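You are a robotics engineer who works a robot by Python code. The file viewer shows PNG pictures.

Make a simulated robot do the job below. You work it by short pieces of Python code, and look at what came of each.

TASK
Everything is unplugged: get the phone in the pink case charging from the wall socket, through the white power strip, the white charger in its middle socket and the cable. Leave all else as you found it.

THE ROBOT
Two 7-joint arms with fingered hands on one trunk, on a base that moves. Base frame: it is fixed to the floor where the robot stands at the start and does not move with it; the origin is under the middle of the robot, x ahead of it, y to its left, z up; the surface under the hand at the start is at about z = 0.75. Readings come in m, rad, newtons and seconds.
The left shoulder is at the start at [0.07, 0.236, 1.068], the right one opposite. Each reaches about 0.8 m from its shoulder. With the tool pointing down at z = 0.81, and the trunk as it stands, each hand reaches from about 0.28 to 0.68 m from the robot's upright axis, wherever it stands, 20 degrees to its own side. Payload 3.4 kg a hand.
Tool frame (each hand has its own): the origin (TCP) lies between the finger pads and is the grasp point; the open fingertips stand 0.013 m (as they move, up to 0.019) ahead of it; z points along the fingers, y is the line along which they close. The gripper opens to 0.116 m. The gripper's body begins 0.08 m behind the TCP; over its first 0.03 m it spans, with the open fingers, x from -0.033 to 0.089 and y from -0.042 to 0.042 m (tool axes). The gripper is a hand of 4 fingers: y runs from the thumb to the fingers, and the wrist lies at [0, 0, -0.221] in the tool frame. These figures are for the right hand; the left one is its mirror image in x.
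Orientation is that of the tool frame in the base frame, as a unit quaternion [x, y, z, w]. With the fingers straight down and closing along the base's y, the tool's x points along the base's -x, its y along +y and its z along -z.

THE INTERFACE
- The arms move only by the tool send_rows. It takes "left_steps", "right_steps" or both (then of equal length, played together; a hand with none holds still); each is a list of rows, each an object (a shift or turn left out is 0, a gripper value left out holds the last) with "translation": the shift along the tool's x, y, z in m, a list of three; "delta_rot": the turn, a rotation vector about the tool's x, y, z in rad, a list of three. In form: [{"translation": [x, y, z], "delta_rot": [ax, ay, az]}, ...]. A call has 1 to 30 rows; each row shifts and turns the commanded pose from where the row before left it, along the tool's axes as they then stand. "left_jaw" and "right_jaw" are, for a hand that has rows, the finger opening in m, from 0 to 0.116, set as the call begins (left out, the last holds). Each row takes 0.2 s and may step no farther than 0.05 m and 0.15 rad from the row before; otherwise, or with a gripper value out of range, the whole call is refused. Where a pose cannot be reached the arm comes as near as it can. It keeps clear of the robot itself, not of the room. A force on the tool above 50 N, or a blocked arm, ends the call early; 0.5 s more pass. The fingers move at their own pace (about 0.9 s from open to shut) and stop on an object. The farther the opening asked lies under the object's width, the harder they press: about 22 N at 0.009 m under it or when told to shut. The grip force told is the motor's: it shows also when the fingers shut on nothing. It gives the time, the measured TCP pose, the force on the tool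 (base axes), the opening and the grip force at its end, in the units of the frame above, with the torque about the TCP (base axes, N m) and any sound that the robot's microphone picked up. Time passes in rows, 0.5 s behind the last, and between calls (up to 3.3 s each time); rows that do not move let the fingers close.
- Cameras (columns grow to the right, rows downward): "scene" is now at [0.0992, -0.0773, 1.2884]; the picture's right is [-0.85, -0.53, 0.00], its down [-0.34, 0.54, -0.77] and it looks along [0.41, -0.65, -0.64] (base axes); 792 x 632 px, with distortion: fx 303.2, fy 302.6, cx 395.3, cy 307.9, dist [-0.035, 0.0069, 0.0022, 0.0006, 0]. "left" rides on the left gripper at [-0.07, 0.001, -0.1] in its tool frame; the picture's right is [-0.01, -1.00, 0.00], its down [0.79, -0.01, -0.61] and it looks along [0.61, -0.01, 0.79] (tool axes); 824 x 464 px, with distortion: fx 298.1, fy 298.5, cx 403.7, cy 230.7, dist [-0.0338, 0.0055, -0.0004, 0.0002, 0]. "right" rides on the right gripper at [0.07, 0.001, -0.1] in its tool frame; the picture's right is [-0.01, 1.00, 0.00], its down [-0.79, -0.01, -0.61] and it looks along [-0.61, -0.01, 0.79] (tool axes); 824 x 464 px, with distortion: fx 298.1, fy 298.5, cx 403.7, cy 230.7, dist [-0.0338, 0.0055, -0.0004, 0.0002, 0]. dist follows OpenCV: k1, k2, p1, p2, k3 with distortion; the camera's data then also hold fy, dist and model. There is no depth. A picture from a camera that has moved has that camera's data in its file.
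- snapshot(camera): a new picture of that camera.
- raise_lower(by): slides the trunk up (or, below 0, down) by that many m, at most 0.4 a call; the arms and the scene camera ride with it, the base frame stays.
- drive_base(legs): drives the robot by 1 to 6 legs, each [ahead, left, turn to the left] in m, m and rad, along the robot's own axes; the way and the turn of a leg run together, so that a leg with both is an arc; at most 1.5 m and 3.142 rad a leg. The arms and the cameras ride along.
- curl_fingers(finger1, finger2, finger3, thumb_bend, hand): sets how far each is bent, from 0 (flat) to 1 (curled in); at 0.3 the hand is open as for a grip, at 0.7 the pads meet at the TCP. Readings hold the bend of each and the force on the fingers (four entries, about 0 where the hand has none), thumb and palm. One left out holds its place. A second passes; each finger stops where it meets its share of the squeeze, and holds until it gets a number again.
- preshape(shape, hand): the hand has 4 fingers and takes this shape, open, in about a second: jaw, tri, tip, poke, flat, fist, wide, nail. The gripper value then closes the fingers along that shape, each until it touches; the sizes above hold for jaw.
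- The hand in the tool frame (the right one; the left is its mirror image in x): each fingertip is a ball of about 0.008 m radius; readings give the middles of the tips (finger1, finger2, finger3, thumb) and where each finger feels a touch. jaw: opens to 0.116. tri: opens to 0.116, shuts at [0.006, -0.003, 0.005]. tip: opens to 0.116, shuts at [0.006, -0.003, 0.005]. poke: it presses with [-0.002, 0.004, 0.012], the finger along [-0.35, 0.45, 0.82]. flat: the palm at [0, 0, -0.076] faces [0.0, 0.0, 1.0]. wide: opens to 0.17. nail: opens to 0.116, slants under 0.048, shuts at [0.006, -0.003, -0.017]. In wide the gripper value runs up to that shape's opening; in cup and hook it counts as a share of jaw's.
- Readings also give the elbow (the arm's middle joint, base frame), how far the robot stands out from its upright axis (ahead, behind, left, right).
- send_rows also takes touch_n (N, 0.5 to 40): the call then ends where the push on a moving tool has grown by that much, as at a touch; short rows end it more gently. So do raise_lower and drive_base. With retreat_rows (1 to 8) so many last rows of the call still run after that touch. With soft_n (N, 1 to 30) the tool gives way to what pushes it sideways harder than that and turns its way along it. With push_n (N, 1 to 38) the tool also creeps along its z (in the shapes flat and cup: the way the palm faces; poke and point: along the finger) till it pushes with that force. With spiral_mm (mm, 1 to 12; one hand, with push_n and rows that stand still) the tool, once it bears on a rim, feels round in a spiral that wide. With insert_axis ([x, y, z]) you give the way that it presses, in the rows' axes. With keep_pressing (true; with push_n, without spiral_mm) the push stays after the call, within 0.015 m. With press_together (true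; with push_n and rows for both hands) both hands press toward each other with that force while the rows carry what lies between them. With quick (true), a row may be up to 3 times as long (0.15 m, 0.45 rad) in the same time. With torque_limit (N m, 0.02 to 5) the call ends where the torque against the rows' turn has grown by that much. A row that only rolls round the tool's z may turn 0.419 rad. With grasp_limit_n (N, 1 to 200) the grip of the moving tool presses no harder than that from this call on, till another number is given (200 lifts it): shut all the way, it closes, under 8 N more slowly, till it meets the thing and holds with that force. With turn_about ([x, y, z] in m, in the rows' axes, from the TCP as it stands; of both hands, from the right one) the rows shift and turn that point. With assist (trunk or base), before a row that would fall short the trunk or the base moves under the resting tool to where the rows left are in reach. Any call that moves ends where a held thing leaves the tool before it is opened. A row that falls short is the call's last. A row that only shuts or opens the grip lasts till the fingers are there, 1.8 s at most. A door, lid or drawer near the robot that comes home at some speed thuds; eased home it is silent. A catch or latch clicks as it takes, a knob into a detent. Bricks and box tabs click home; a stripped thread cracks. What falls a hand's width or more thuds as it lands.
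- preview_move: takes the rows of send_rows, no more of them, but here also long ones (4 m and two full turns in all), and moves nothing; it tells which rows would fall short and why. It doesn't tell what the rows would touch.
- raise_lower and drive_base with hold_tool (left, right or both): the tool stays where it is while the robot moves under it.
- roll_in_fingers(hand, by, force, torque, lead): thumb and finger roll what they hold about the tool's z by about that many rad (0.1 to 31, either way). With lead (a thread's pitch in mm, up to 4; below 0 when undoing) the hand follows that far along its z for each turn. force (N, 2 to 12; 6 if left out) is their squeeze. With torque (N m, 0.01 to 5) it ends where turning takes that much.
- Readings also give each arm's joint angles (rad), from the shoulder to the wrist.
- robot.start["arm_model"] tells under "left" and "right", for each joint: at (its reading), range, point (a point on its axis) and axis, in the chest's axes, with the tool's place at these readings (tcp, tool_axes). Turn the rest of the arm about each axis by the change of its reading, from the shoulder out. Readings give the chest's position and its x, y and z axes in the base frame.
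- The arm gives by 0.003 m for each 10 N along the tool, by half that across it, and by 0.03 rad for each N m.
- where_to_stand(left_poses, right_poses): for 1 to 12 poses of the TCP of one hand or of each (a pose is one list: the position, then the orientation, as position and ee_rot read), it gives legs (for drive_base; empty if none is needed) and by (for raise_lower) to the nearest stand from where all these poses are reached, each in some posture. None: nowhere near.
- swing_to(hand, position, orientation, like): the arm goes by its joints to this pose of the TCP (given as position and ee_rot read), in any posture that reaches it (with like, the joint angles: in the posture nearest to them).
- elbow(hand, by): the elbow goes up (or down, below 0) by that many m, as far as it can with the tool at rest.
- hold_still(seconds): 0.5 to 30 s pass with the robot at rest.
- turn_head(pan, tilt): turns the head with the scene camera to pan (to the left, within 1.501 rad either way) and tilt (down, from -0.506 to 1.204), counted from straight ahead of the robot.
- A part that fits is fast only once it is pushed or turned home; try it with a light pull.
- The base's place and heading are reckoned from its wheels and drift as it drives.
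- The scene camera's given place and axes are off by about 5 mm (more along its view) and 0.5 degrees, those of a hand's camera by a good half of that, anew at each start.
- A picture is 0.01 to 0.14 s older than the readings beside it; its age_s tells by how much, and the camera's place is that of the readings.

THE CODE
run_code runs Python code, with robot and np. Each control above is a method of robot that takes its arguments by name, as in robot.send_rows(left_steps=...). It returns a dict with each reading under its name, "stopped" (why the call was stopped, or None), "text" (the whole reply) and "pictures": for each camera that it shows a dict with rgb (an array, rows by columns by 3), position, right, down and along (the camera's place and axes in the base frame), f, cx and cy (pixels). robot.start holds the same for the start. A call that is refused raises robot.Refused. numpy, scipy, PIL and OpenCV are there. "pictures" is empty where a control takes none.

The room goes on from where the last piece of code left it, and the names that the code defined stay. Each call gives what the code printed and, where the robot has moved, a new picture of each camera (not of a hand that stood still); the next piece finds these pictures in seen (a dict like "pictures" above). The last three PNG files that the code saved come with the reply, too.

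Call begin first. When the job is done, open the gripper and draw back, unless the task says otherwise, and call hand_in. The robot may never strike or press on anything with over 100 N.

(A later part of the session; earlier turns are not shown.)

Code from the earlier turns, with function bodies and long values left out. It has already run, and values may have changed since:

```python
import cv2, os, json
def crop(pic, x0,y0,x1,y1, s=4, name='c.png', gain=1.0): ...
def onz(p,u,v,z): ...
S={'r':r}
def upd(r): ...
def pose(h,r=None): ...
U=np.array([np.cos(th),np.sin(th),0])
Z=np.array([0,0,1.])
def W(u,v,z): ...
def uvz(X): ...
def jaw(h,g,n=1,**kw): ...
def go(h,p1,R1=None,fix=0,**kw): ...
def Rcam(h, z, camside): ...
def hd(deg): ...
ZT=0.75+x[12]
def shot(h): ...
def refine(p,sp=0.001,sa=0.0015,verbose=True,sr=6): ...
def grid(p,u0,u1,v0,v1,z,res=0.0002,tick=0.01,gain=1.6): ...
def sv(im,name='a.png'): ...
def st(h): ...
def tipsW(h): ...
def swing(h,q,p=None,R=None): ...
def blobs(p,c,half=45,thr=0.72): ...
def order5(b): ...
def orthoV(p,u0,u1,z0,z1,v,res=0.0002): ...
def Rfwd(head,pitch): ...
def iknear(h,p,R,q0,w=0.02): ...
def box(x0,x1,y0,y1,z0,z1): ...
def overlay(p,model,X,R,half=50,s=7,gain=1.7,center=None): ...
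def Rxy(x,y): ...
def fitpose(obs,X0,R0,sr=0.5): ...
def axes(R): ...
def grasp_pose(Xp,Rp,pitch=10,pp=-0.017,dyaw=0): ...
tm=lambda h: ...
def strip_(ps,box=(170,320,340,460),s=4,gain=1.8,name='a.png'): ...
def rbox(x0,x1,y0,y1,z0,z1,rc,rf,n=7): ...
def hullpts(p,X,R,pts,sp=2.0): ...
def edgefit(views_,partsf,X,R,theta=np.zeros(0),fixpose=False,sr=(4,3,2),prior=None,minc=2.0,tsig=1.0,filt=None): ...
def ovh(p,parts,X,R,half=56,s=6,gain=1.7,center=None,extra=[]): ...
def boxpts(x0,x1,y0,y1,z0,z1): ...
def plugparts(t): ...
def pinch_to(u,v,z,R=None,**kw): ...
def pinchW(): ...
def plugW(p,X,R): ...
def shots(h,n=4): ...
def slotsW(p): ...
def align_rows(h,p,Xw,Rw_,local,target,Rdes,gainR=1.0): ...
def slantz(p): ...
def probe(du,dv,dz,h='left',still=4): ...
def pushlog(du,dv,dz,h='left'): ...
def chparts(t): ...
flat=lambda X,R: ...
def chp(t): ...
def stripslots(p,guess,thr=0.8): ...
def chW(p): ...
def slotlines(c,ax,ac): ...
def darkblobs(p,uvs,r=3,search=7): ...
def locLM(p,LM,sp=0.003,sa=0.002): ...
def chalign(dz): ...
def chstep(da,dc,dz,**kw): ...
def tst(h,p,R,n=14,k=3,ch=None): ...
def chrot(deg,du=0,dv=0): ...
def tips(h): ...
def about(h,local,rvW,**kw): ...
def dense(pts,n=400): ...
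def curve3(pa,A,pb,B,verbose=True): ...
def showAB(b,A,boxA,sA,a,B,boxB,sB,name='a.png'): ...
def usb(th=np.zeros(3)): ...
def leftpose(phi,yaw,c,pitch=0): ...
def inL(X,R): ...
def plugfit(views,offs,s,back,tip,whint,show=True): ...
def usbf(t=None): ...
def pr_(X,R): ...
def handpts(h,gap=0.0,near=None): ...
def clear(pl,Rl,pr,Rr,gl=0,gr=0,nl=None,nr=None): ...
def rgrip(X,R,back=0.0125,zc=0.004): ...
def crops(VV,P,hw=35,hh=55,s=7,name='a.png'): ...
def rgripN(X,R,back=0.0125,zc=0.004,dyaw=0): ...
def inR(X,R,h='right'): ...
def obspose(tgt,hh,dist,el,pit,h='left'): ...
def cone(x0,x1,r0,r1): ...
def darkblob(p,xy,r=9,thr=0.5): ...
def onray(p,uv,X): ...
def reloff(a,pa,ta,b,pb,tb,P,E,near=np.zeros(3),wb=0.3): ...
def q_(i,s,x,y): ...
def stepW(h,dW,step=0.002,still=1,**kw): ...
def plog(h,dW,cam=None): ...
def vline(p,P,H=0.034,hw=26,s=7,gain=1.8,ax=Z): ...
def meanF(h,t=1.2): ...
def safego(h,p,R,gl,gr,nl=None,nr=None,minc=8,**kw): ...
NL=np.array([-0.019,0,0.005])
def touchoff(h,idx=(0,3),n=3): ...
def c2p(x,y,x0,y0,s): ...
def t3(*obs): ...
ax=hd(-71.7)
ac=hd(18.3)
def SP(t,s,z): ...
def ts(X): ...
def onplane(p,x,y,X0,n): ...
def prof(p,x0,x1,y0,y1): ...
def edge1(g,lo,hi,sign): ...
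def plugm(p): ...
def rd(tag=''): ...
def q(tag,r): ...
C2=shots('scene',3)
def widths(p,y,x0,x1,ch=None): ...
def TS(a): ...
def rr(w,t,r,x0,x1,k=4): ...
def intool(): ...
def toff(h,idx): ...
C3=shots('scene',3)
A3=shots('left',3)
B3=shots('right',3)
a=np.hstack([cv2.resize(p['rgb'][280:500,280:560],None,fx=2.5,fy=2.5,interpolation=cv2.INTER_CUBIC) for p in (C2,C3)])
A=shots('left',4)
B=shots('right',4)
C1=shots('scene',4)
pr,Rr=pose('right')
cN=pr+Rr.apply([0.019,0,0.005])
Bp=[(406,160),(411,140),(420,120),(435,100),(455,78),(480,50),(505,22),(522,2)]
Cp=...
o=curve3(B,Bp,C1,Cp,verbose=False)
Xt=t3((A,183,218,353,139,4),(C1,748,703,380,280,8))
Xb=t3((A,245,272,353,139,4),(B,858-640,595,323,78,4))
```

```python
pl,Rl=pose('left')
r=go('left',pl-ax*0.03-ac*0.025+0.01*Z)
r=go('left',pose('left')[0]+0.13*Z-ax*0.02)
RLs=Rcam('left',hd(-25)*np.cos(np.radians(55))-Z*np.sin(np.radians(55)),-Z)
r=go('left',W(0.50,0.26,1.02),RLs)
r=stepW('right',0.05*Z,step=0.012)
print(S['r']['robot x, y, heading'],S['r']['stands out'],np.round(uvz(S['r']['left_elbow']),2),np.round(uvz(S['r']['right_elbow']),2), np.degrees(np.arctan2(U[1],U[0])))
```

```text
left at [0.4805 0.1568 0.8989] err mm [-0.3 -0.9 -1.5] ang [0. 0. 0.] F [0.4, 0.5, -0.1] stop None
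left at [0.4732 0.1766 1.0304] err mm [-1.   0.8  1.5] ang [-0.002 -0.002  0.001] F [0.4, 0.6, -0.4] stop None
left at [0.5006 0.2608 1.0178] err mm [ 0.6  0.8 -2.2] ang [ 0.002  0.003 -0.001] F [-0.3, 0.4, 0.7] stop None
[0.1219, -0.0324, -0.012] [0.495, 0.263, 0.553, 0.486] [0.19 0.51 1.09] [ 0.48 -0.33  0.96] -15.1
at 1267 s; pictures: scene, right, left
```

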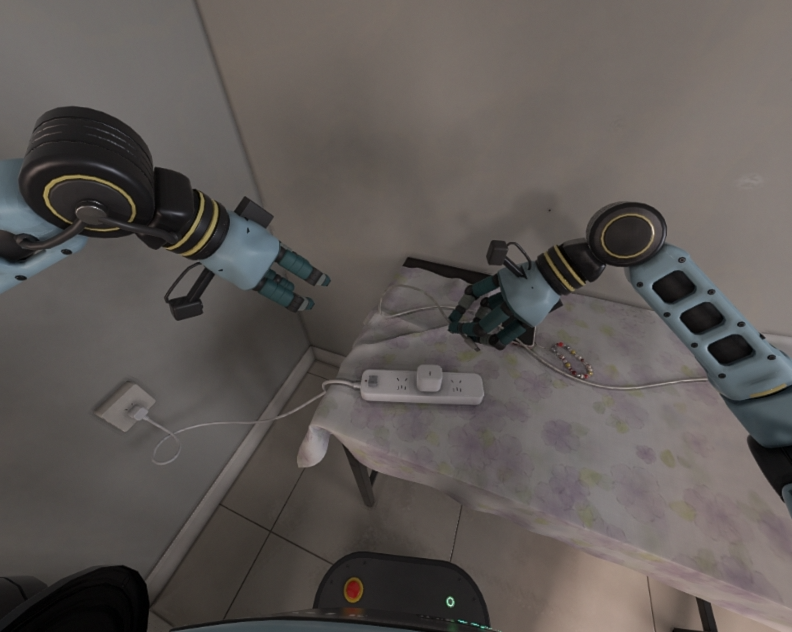

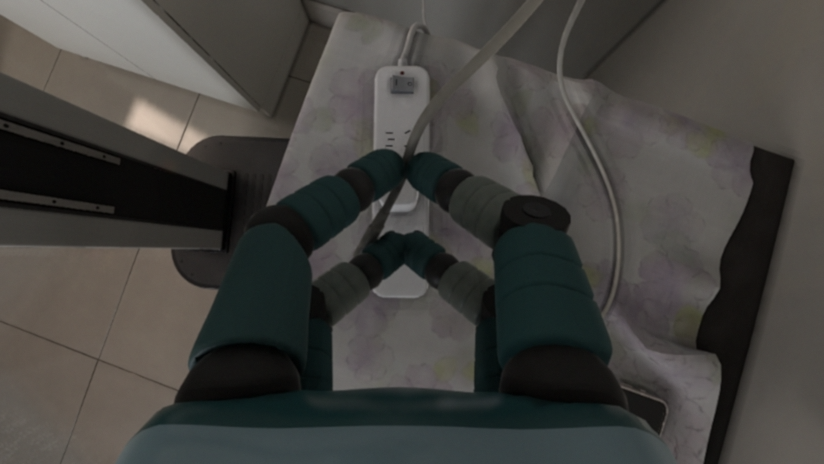

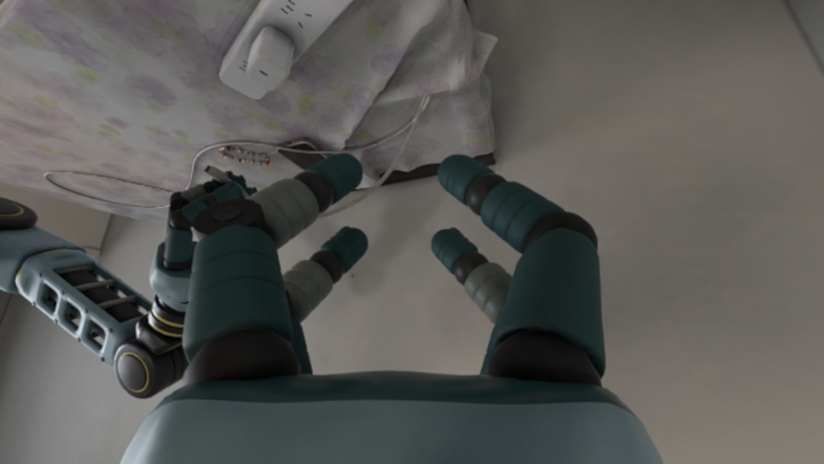

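```python
r=upd(robot.drive_base(legs=[[0,0,-0.252],[0.078,-0.05,0]])); st('left'); st('right')
print(r['robot x, y, heading'],np.round(uvz(np.r_[r['robot x, y, heading'][:2],0]),3))
r=upd(robot.turn_head(pan=0.15,tilt=0.85))
C1=shots('scene',3); B=shots('right',3)
sv(grid(C1,0.42,0.98,-0.55,0.32,ZT,res=0.0007,tick=0.05,gain=1.4),'a.png')
q_=refine(C1,sp=0.01,sa=0.01,sr=12)
```

```text
left uvz=[ 629.2  109.7 1018. ] F=[-0.2  0.1  0.1] T=[ 0.01 -0.01  0.  ] gap=0.0308 gf=0.1 ff=[0.0, 0.0, 0.0, 0.0, 0.0, 0.0] stop=None
     stops so far : 1, the hardest at 53 N
right uvz=[ 639.4 -117.5  935.1] F=[-0.   0.5 -0.2] T=[ 0.02  0.01 -0.01] gap=0.0 gf=10.4 ff=[0.0, 0.1, 0.1, 0.1, 0.0, 0.1] stop=None
     stops so far : 1, the hardest at 53 N
[0.1848, -0.1006, -0.262] [ 0.205 -0.049  0.   ]
refine: too few 0
at 1275 s; pictures: scene, right, left, a.png
```

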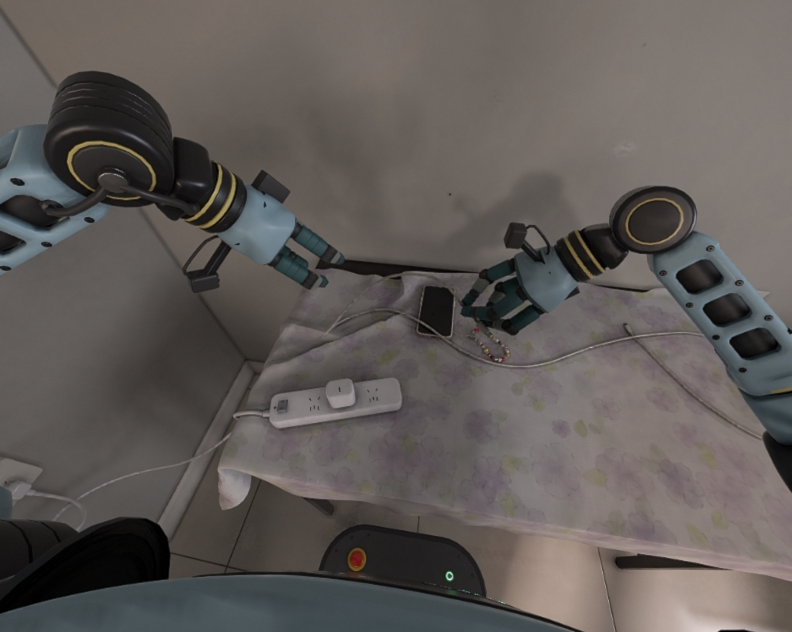

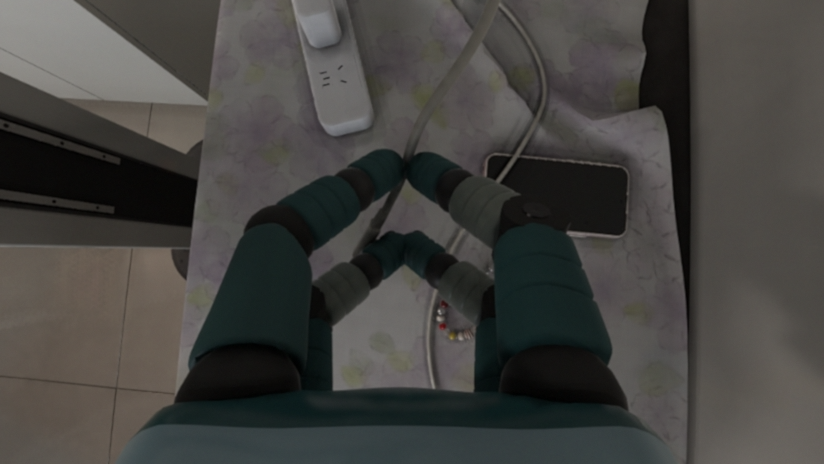

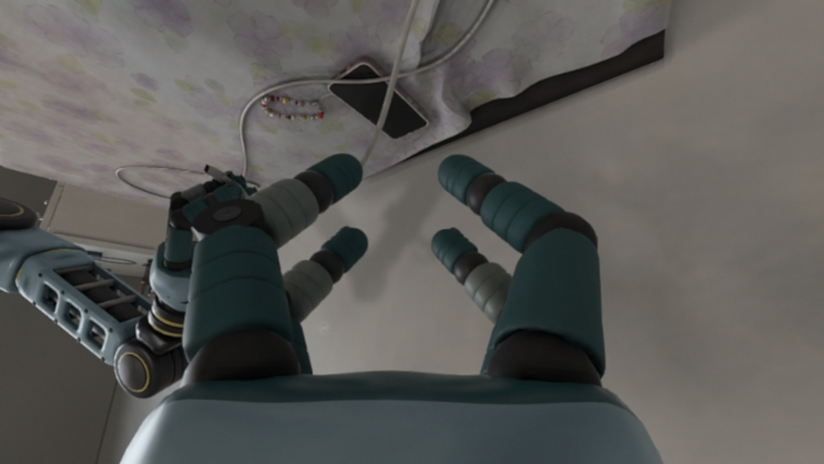

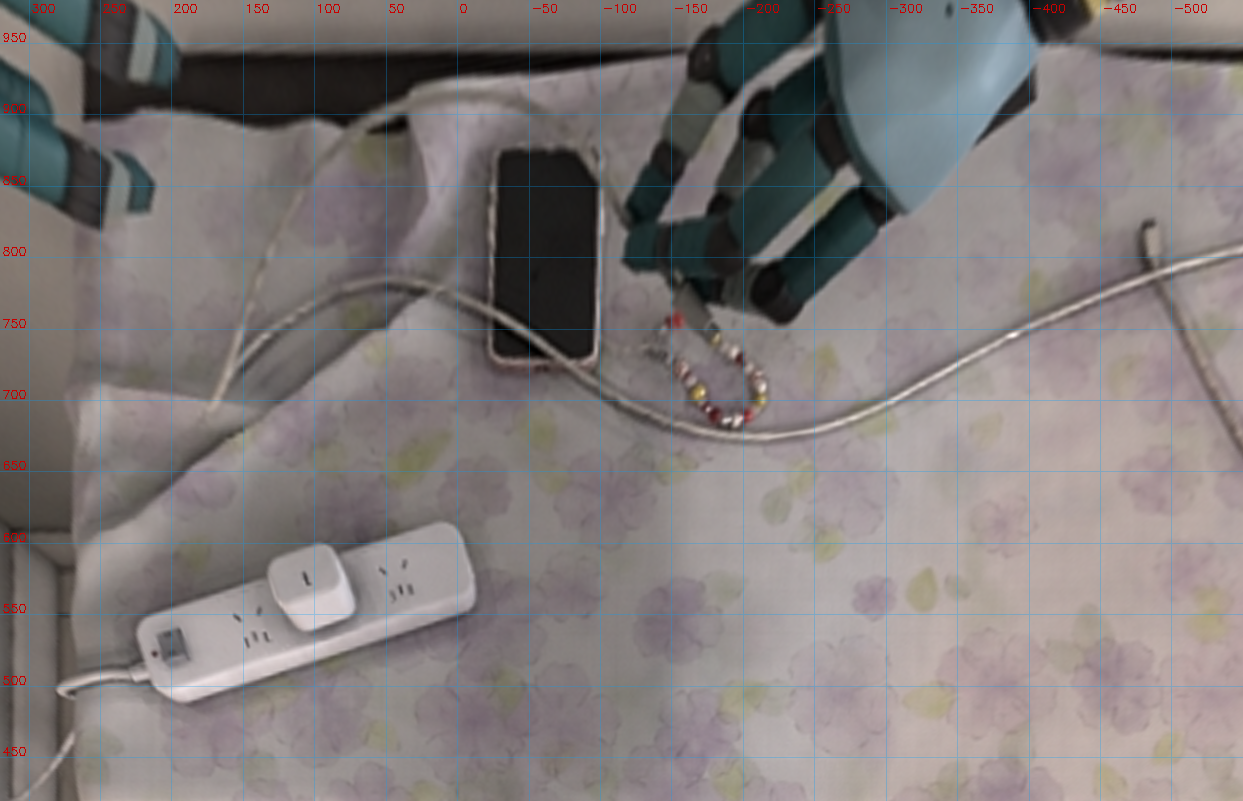

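```python
pr,Rr=pose('right')
r=go('right',W(0.575,-0.20,0.92),Rr,step=0.012)
RLs=Rcam('left',hd(-4)*np.cos(np.radians(58))-Z*np.sin(np.radians(58)),-Z)
cpt=W(0.858,0.165,ZT+0.008)
PLs=cpt-RLs.apply(NL); print(uvz(PLs))
r=go('left',W(0.76,0.19,0.98),RLs,jaw=0.06)
r=go('left',PLs+0.06*Z,RLs); st('left'); print(S['r']['left_joint angles'])
C1=shots('scene',2); crop(C1,240,200,520,440,4,'a.png',1.4)
```

```text
right at [ 0.5752 -0.1993  0.9181] err mm [ 0.2  0.7 -1.9] ang [-0.004  0.002  0.   ] F [0.8, -0.3, 0.2] stop None
[0.8714 0.1641 0.7737]
left at [0.7595 0.1915 0.9791] err mm [-0.5  1.5 -0.9] ang [0.006 0.001 0.001] F [0.1, 0.4, 0.0] stop None
left at [0.8702 0.16   0.8356] err mm [-1.3 -4.1  1.9] ang [-0.001  0.003 -0.003] F [1.0, 0.0, 0.3] stop None
left uvz=[870.2 160.  835.6] F=[1.  0.3 0.3] T=[ 0.02  0.01 -0.01] gap=0.0594 gf=0.1 ff=[0.0, 0.0, 0.0, 0.0, 0.1, 0.1] stop=None
     stops so far : 1, the hardest at 53 N
[1.363, 0.689, -1.415, 1.386, -2.08, 1.11, 2.271]
at 1282 s; pictures: scene, right, left, a.png
```

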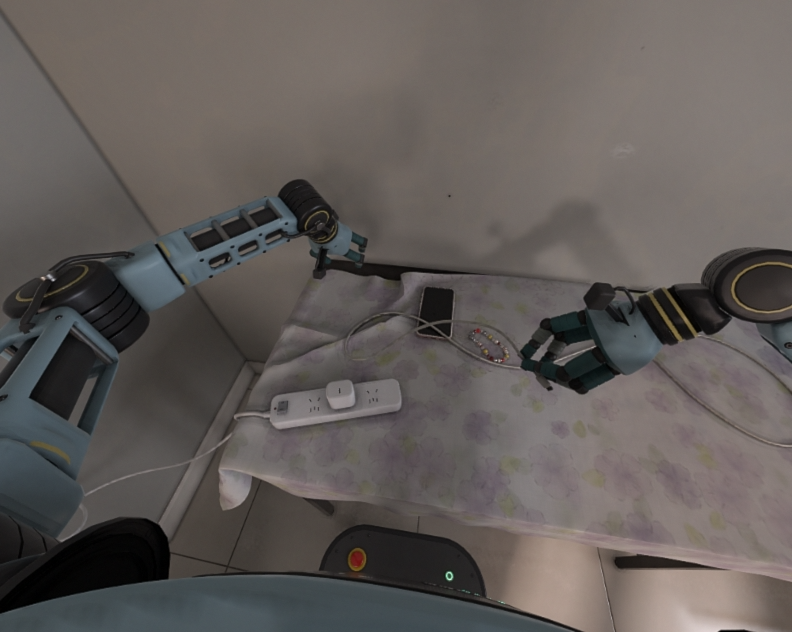

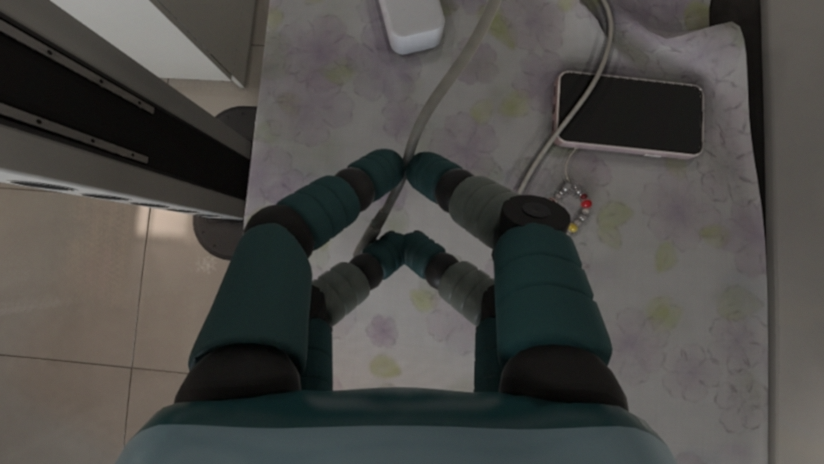

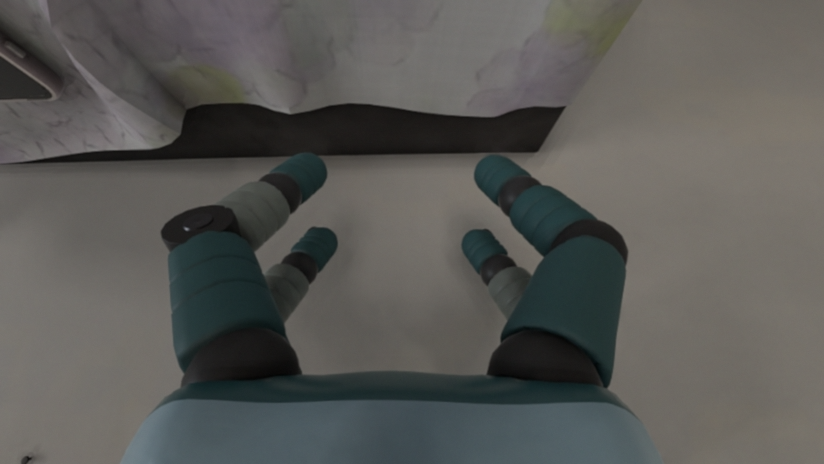

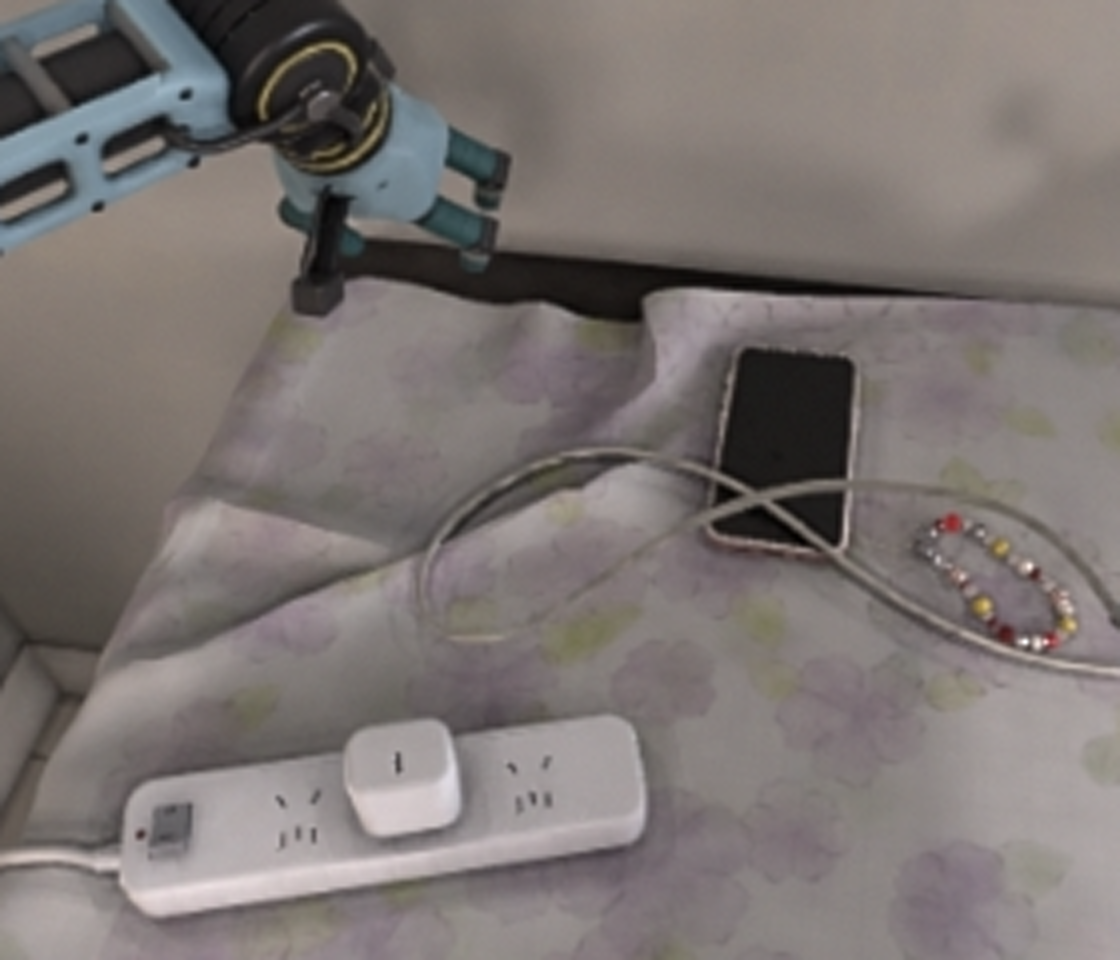

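```python
A=shots('left',2)
for x,y in ((540,151),(300,156),(100,160),(560,107),(400,108),(210,104),(180,135)): print(np.round(uvz(onz(A,x,y,ZT))*1000))
cpt=W(0.838,0.150,ZT+0.008); PLs=cpt-RLs.apply(NL)
r=go('left',PLs+0.022*Z,RLs,step=0.015)
r=stepW('left',-0.03*Z,step=0.003,still=0,touch_n=2); st('left'); print(tipsW('left'))
C1=shots('scene',2)
r=stepW('left',W(0.028,0.008,0),step=0.004,still=0,push_n=4); st('left'); print(tipsW('left'))
C2=shots('scene',2)
a=np.hstack([cv2.resize(p['rgb'][230:440,250:480],None,fx=3,fy=3,interpolation=cv2.INTER_CUBIC) for p in (C1,C2)]); sv(np.clip(a*1.4,0,255).astype(np.uint8),'a.png')
```

```text
[942. 257. 751.]
[942.  75. 751.]
[939. -94. 751.]
[898. 253. 751.]
[895. 156. 751.]
[885.  40. 751.]
[912.  -2. 751.]
left at [0.8533 0.151  0.7956] err mm [ 1.9  1.9 -0.1] ang [-0.005 -0.003  0.006] F [0.1, -0.4, 0.3] stop None
left uvz=[853.8 150.  773.7] F=[ 0.  -0.9  0.2] T=[-0.02  0.04 -0.01] gap=0.0599 gf=0.0 ff=[0.0, 0.1, 0.0, 0.1, 0.1, 0.1] stop=stopped in row 10 (left hand): the force on the tool changed by as much as was asked; the commanded pose now lies on the row's line, as far along as the tool got
     stops so far : 1, the hardest at 53 N
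     stopped in row 10 (left hand) : the force on the tool changed by as much as was asked; the commanded pose now lies on the row's line, as far along as the tool got
[[837.6 112.7 759.7]
 [869.3 110.6 779.8]
 [875.1 186.1 778.8]
 [844.4 189.5 760.3]]
left uvz=[881.7 159.7 772.9] F=[ 0.  -0.1 -0.1] T=[0.01 0.02 0.05] gap=0.0597 gf=0.0 ff=[0.0, 0.1, 0.0, 0.0, 0.0, 0.1] stop=None
     stops so far : 1, the hardest at 53 N
[[865.6 122.4 758.9]
 [897.2 120.3 779. ]
 [903.1 195.8 778. ]
 [870.9 198.3 759.6]]
at 1288 s; pictures: scene, left, a.png
```

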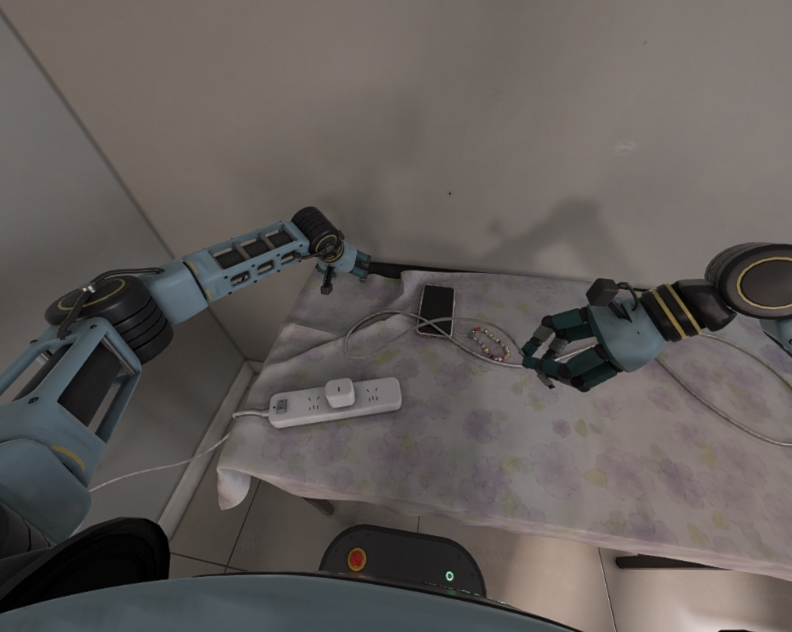

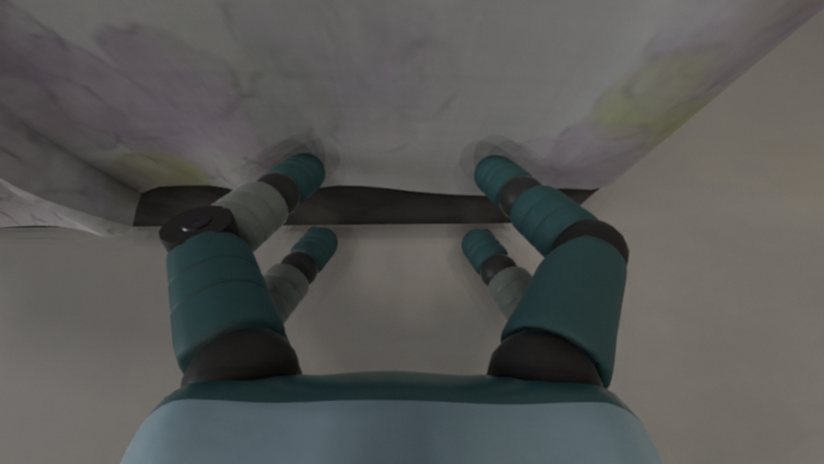

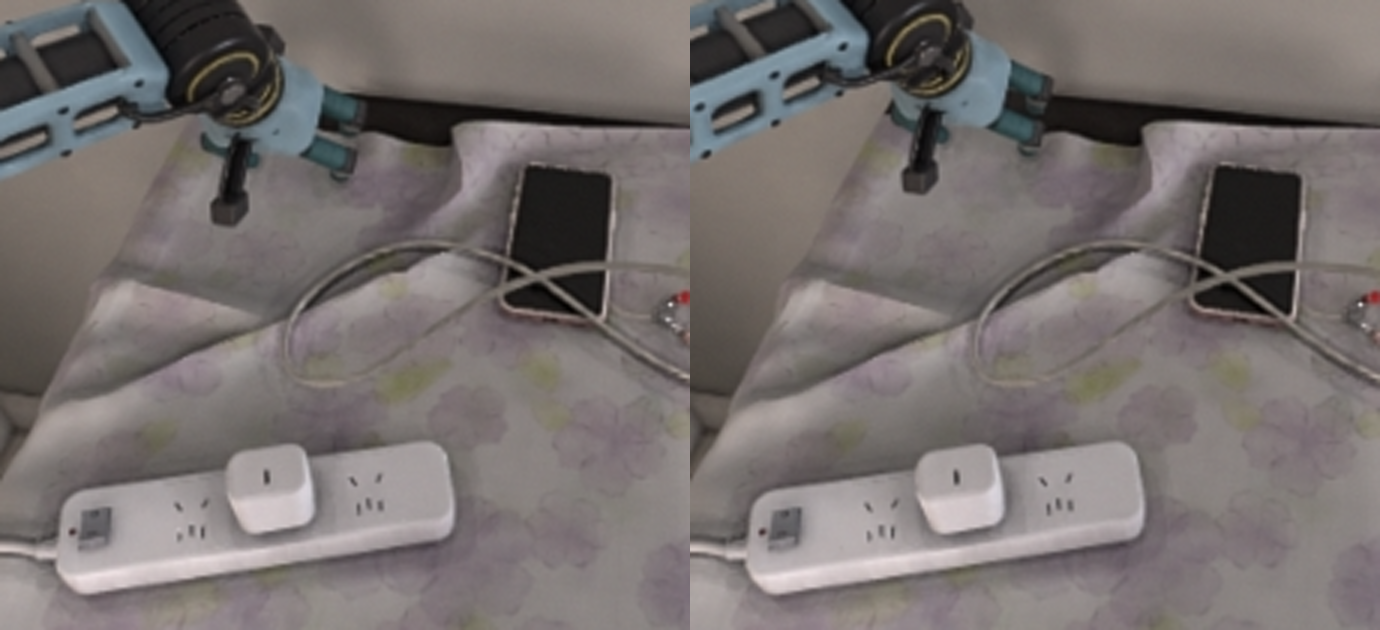

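```python
r=stepW('left',0.008*Z,step=0.004); r=stepW('left',W(-0.03,-0.008,0),step=0.01); r=stepW('left',-0.006*Z,step=0.003)
for i in range(8):
    F=plog('left',-0.001*Z)
    if F[2]>5: break
As=[shot('left')]
for i in range(4):
    r=stepW('left',W(0.006,0.0015,0)+Z*np.clip((F[2]-6)*0.00015,-0.001,0.001),step=0.003,still=2); F=uvz(np.array(r['left_mean force'])); print(np.round(F,1),np.round(uvz(r['left_position'])*1000,1),r['left_finger forces'])
As.append(shot('left'))
sv(np.clip(np.vstack([cv2.resize(p['rgb'][0:260],None,fx=1.5,fy=1.5) for p in As])*1.6,0,255).astype(np.uint8),'a.png')
```

```text
[ 0.  0. -1.] F [0.2 0.3 0.3] p [852.5 151.5 774.6] [0.0, 0.0, 0.0, 0.0, 0.0, 0.0] None 
[ 0.  0. -1.] F [-0.2 -0.1 -0.3] p [851.3 150.9 774.2] [0.2, 0.0, 0.1, 0.0, 0.0, 0.0] None 
[ 0.  0. -1.] F [-0.3  0.2  1.8] p [850.7 152.  773.9] [0.0, 0.0, 0.0, 0.0, 1.4, 0.1] None 
[ 0.  0. -1.] F [-0.4 -0.3  3.9] p [850.4 151.5 773.4] [0.6, 0.0, 0.0, 0.1, 3.7, 0.0] None 
[ 0.  0. -1.] F [ 0.6 -0.1  5.5] p [852.1 152.3 773.7] [2.5, 0.0, 0.0, 0.1, 4.2, 0.0] None 
[-0.8 -0.4  6.6] [857.9 150.7 772.8] [1.0, 0.1, 0.0, 0.0, 5.8, 0.0]
[-2.5 -0.5  7.1] [863.8 153.8 774. ] [2.1, 0.0, 0.1, 0.1, 4.9, 0.0]
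[-1.4 -0.3  4.8] [869.8 155.3 773. ] [2.9, 0.0, 0.1, 0.1, 2.4, 0.0]
[-2.2 -0.5  5.6] [873.9 156.4 774.7] [0.8, 0.0, 0.1, 0.0, 4.5, 0.1]
at 1303 s; pictures: scene, left, a.png
```

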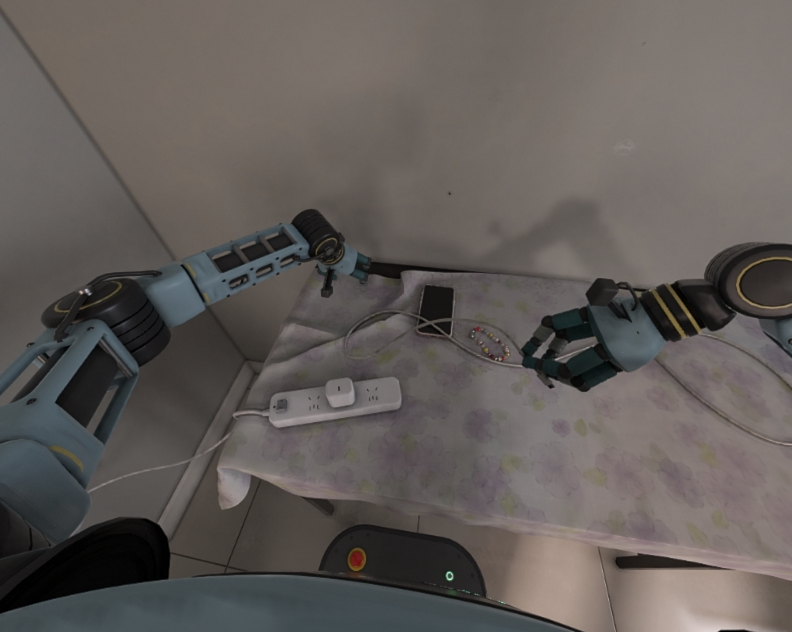

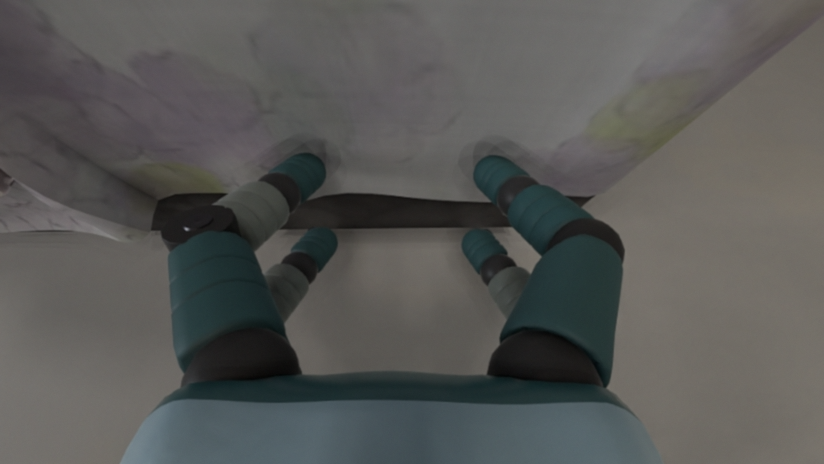

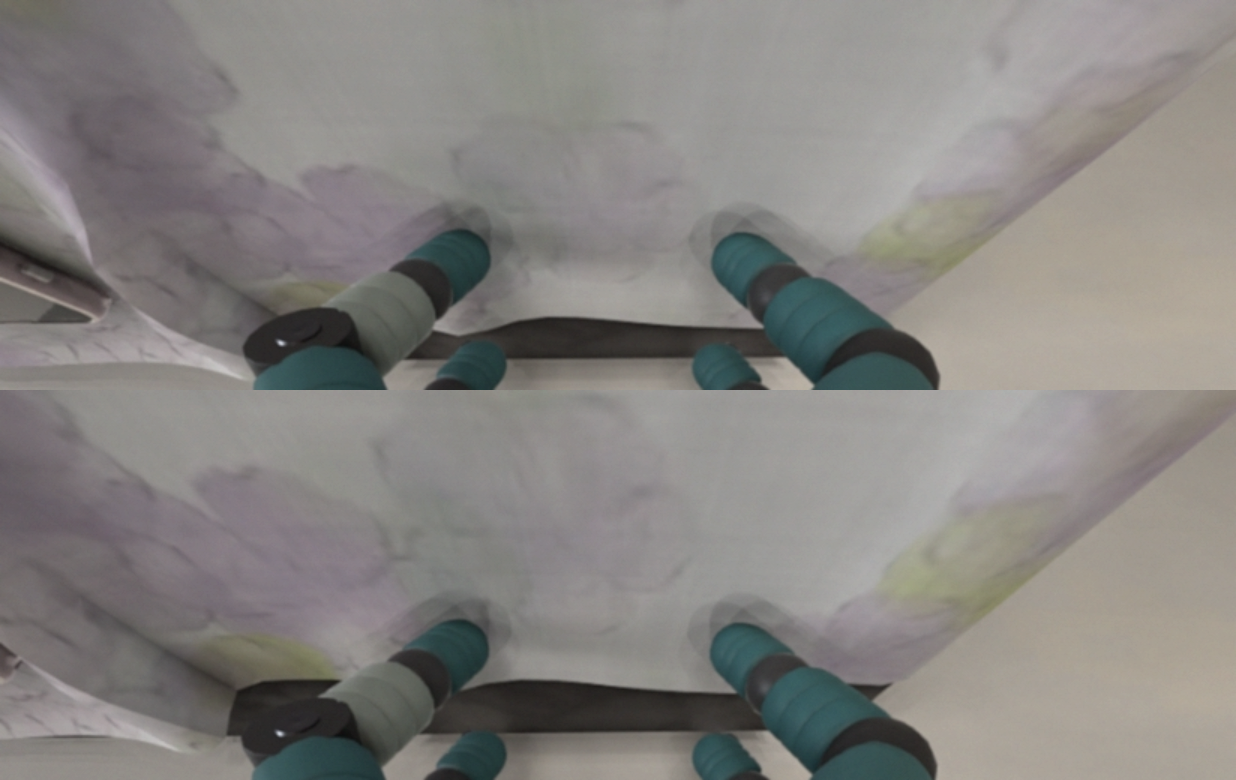

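```python
C1=shots('scene',2); As=[shot('left')]
r=upd(robot.send_rows(left_steps=[{}]*8,left_jaw=0.0,push_n=5,grasp_limit_n=200)); st('left'); tips('left')
As.append(shot('left'))
r=stepW('left',0.008*Z,step=0.004,still=1); st('left')
As.append(shot('left')); C2=shots('scene',2)
sv(np.clip(np.vstack([cv2.resize(p['rgb'][0:260],None,fx=1.3,fy=1.3) for p in As])*1.6,0,255).astype(np.uint8),'a.png')
a=np.hstack([cv2.resize(p['rgb'][230:440,250:480],None,fx=3,fy=3,interpolation=cv2.INTER_CUBIC) for p in (C1,C2)]); sv(np.clip(a*1.4,0,255).astype(np.uint8),'b.png')
```

```text
left uvz=[874.1 157.2 774.1] F=[0.1 0.2 6.1] T=[-0.09  0.05  0.02] gap=0.0084 gf=0.1 ff=[4.2, 0.1, 0.2, 0.0, 2.4, 0.0] stop=None
     left_touch : [[-0.023, 0.0231, 0.0143], None, None, [-0.0218, -0.0135, 0.0149]]
     stops so far : 1, the hardest at 53 N
left jaw [0.61, 0.69, 0.68, 0.68] [[-19.3, 20.2, 4.7], [19.3, 9.6, 5.3], [19.3, -10.0, 4.7], [-18.3, -13.9, 5.2]] gf 0.1 [4.2, 0.1, 0.2, 0.0, 2.4, 0.0]
left uvz=[874.8 158.5 779.1] F=[-0.4  0.3 -0.2] T=[ 0.02 -0.   -0.01] gap=0.0 gf=21.9 ff=[0.0, 0.1, 0.1, 0.2, 0.0, 0.0] stop=None
     stops so far : 1, the hardest at 53 N
at 1306 s; pictures: scene, left, a.png, b.png
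```

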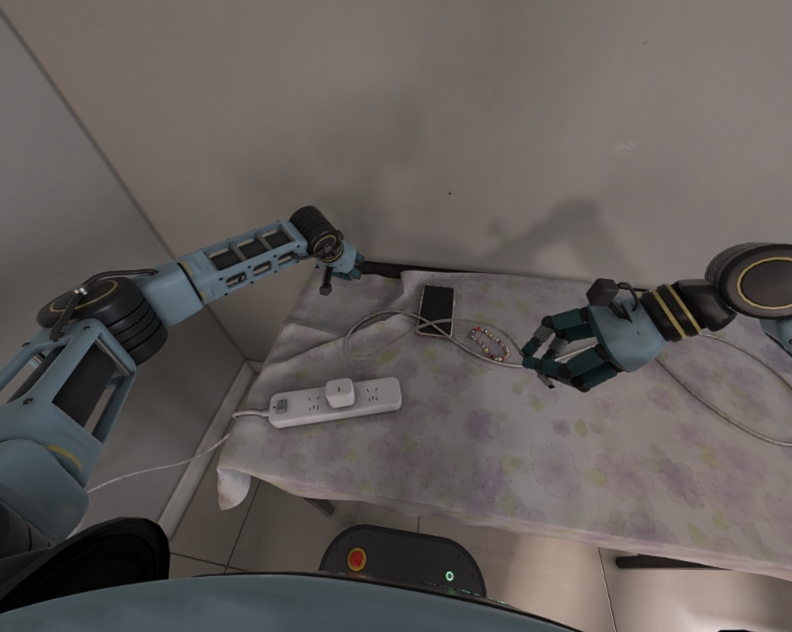

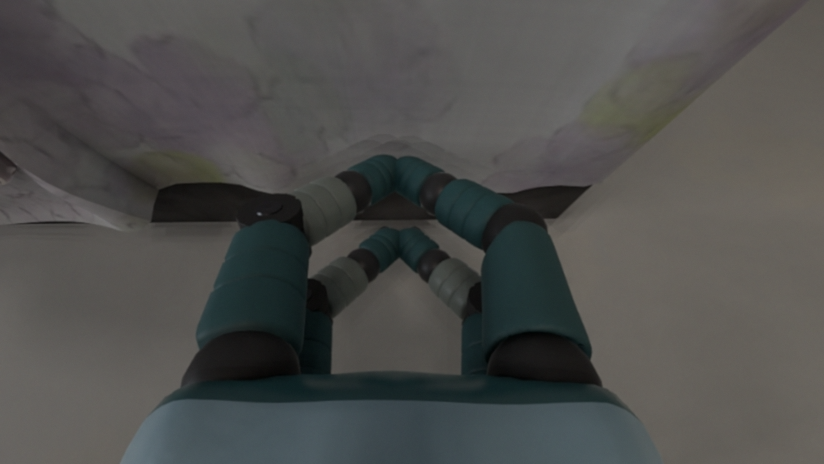

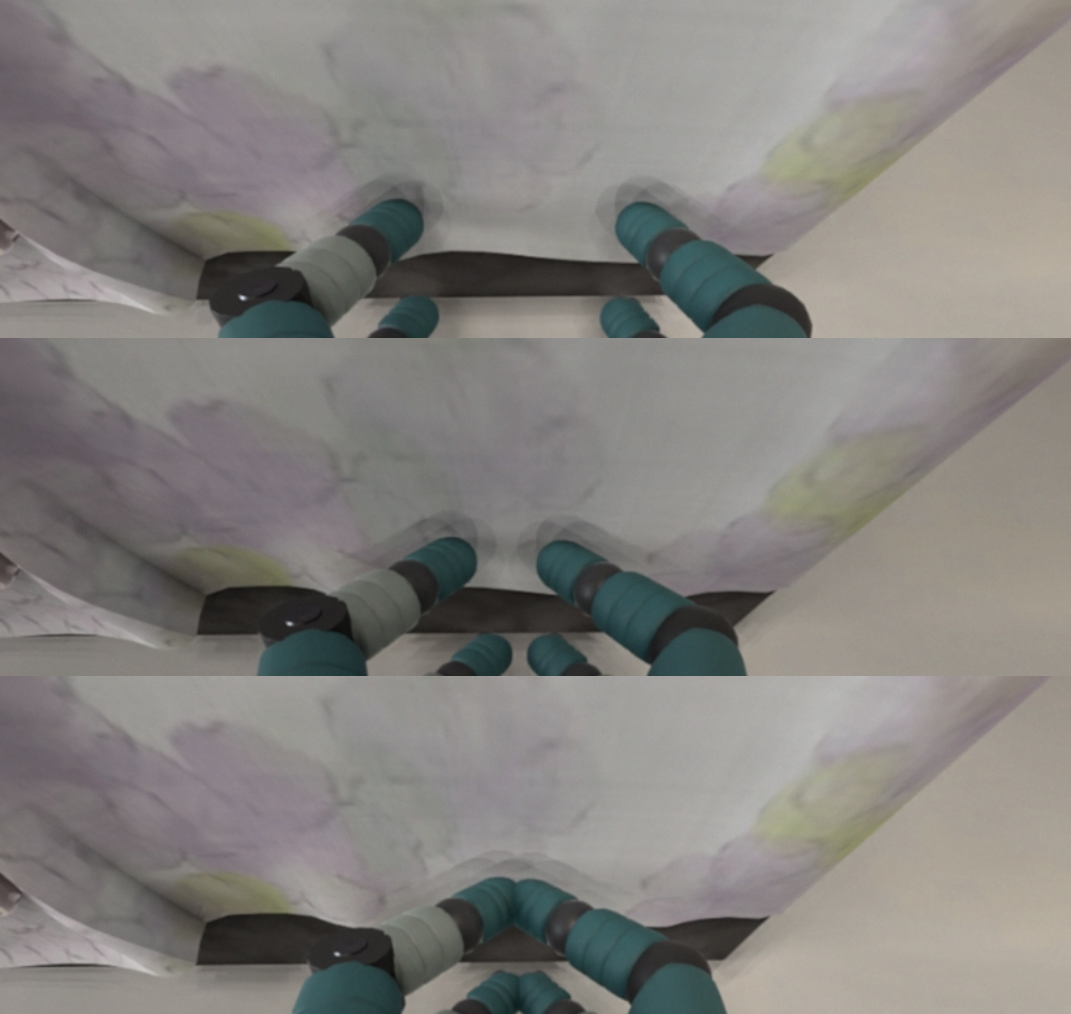

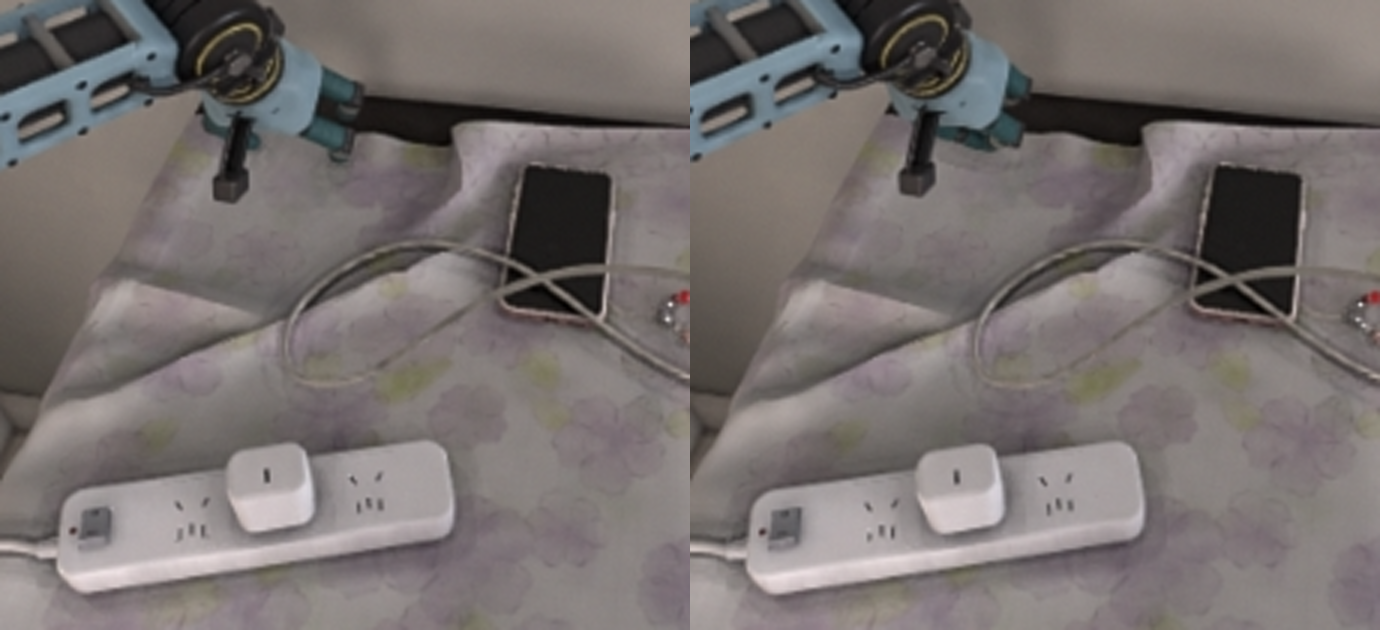

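```python
r=stepW('left',W(-0.02,0,0.06),step=0.015)
RLs=Rcam('left',hd(0)*np.cos(np.radians(64))-Z*np.sin(np.radians(64)),-Z)
cpt=W(0.842,0.032,ZT+0.012); PLs=cpt-RLs.apply(NL); print(uvz(PLs))
r=go('left',PLs+0.06*Z,RLs,jaw=0.045,fix=1); print(S['r']['left_joint angles'])
A=shots('left',3); sv(np.clip(cv2.resize(A['rgb'][::-1,::-1],None,fx=1.5,fy=1.5,interpolation=cv2.INTER_CUBIC)*1.5,0,255).astype(np.uint8),'a.png')
```

```text
[0.8569 0.032  0.7763]
left at [0.8568 0.0321 0.8366] err mm [-0.1  0.1  0.3] ang [-0.001 -0.002 -0.002] F [0.5, 0.2, -1.0] stop None
[1.384, 0.314, -1.377, 1.201, -2.135, 1.335, 2.464]
at 1310 s; pictures: scene, left, a.png
```

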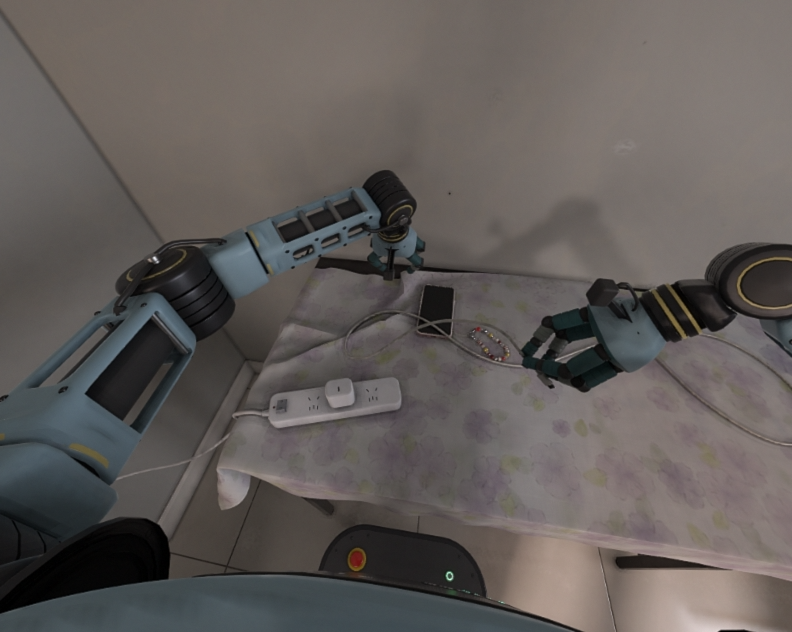

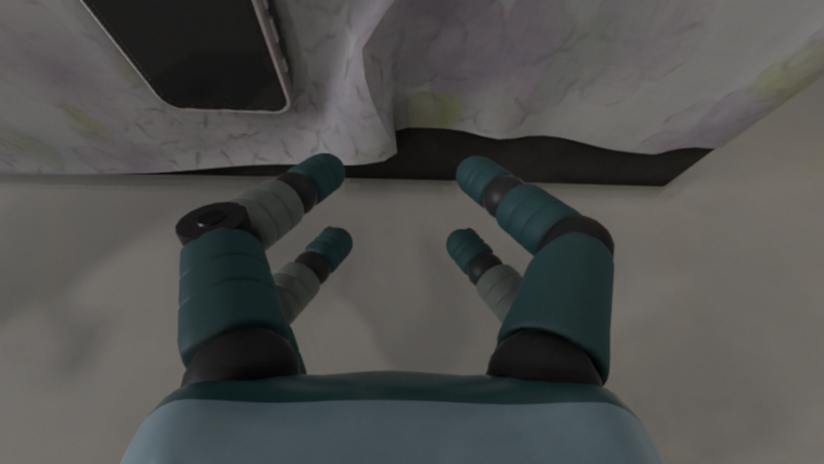

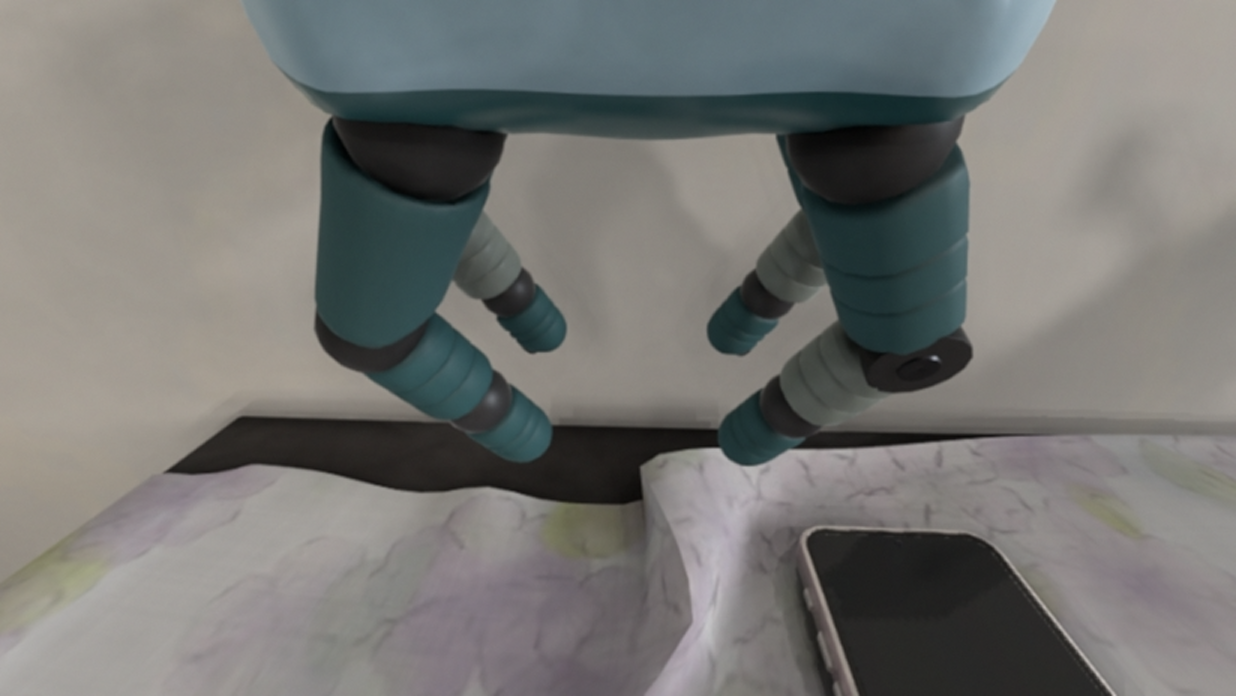

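```python
r=stepW('left',W(0.004,-0.008,-0.03),step=0.01)
r=stepW('left',-0.031*Z,step=0.004,still=0,touch_n=2); st('left'); print(tipsW('left'))
As=[shot('left')]
r=jaw('left',0.0,6,grasp_limit_n=200); st('left'); tips('left')
As.append(shot('left')); C2=shots('scene',2)
sv(np.clip(np.vstack([cv2.resize(p['rgb'][0:300],None,fx=1.4,fy=1.4) for p in As])*1.6,0,255).astype(np.uint8),'a.png')
a=np.hstack([cv2.resize(p['rgb'][230:440,250:480],None,fx=3,fy=3,interpolation=cv2.INTER_CUBIC) for p in (C1,C2)]); sv(np.clip(a*1.4,0,255).astype(np.uint8),'b.png')
```

```text
left uvz=[860.9  25.  774.9] F=[-0.5  0.4  0.9] T=[ 0.02 -0.    0.02] gap=0.0453 gf=0.0 ff=[0.0, 0.0, 0.0, 0.0, 0.0, 0.0] stop=None
     stops so far : 1, the hardest at 53 N
[[846.   -4.5 762.2]
 [880.1  -5.3 778.9]
 [880.4  55.4 778.8]
 [846.4  55.8 763.3]]
left uvz=[862.5  24.6 775.9] F=[ 0.  -0.5  1. ] T=[-0.07  0.01  0.01] gap=0.0002 gf=22.0 ff=[0.1, 0.0, 0.0, 0.0, 0.0, 0.0] stop=None
     stops so far : 1, the hardest at 53 N
left jaw [0.69, 0.71, 0.71, 0.7] [[-19.0, 7.7, 5.7], [18.5, 5.6, 5.7], [19.9, -5.5, 5.7], [-18.5, -7.1, 5.2]] gf 22.0 [0.1, 0.0, 0.0, 0.0, 0.0, 0.0]
at 1317 s; pictures: scene, left, a.png, b.png
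```

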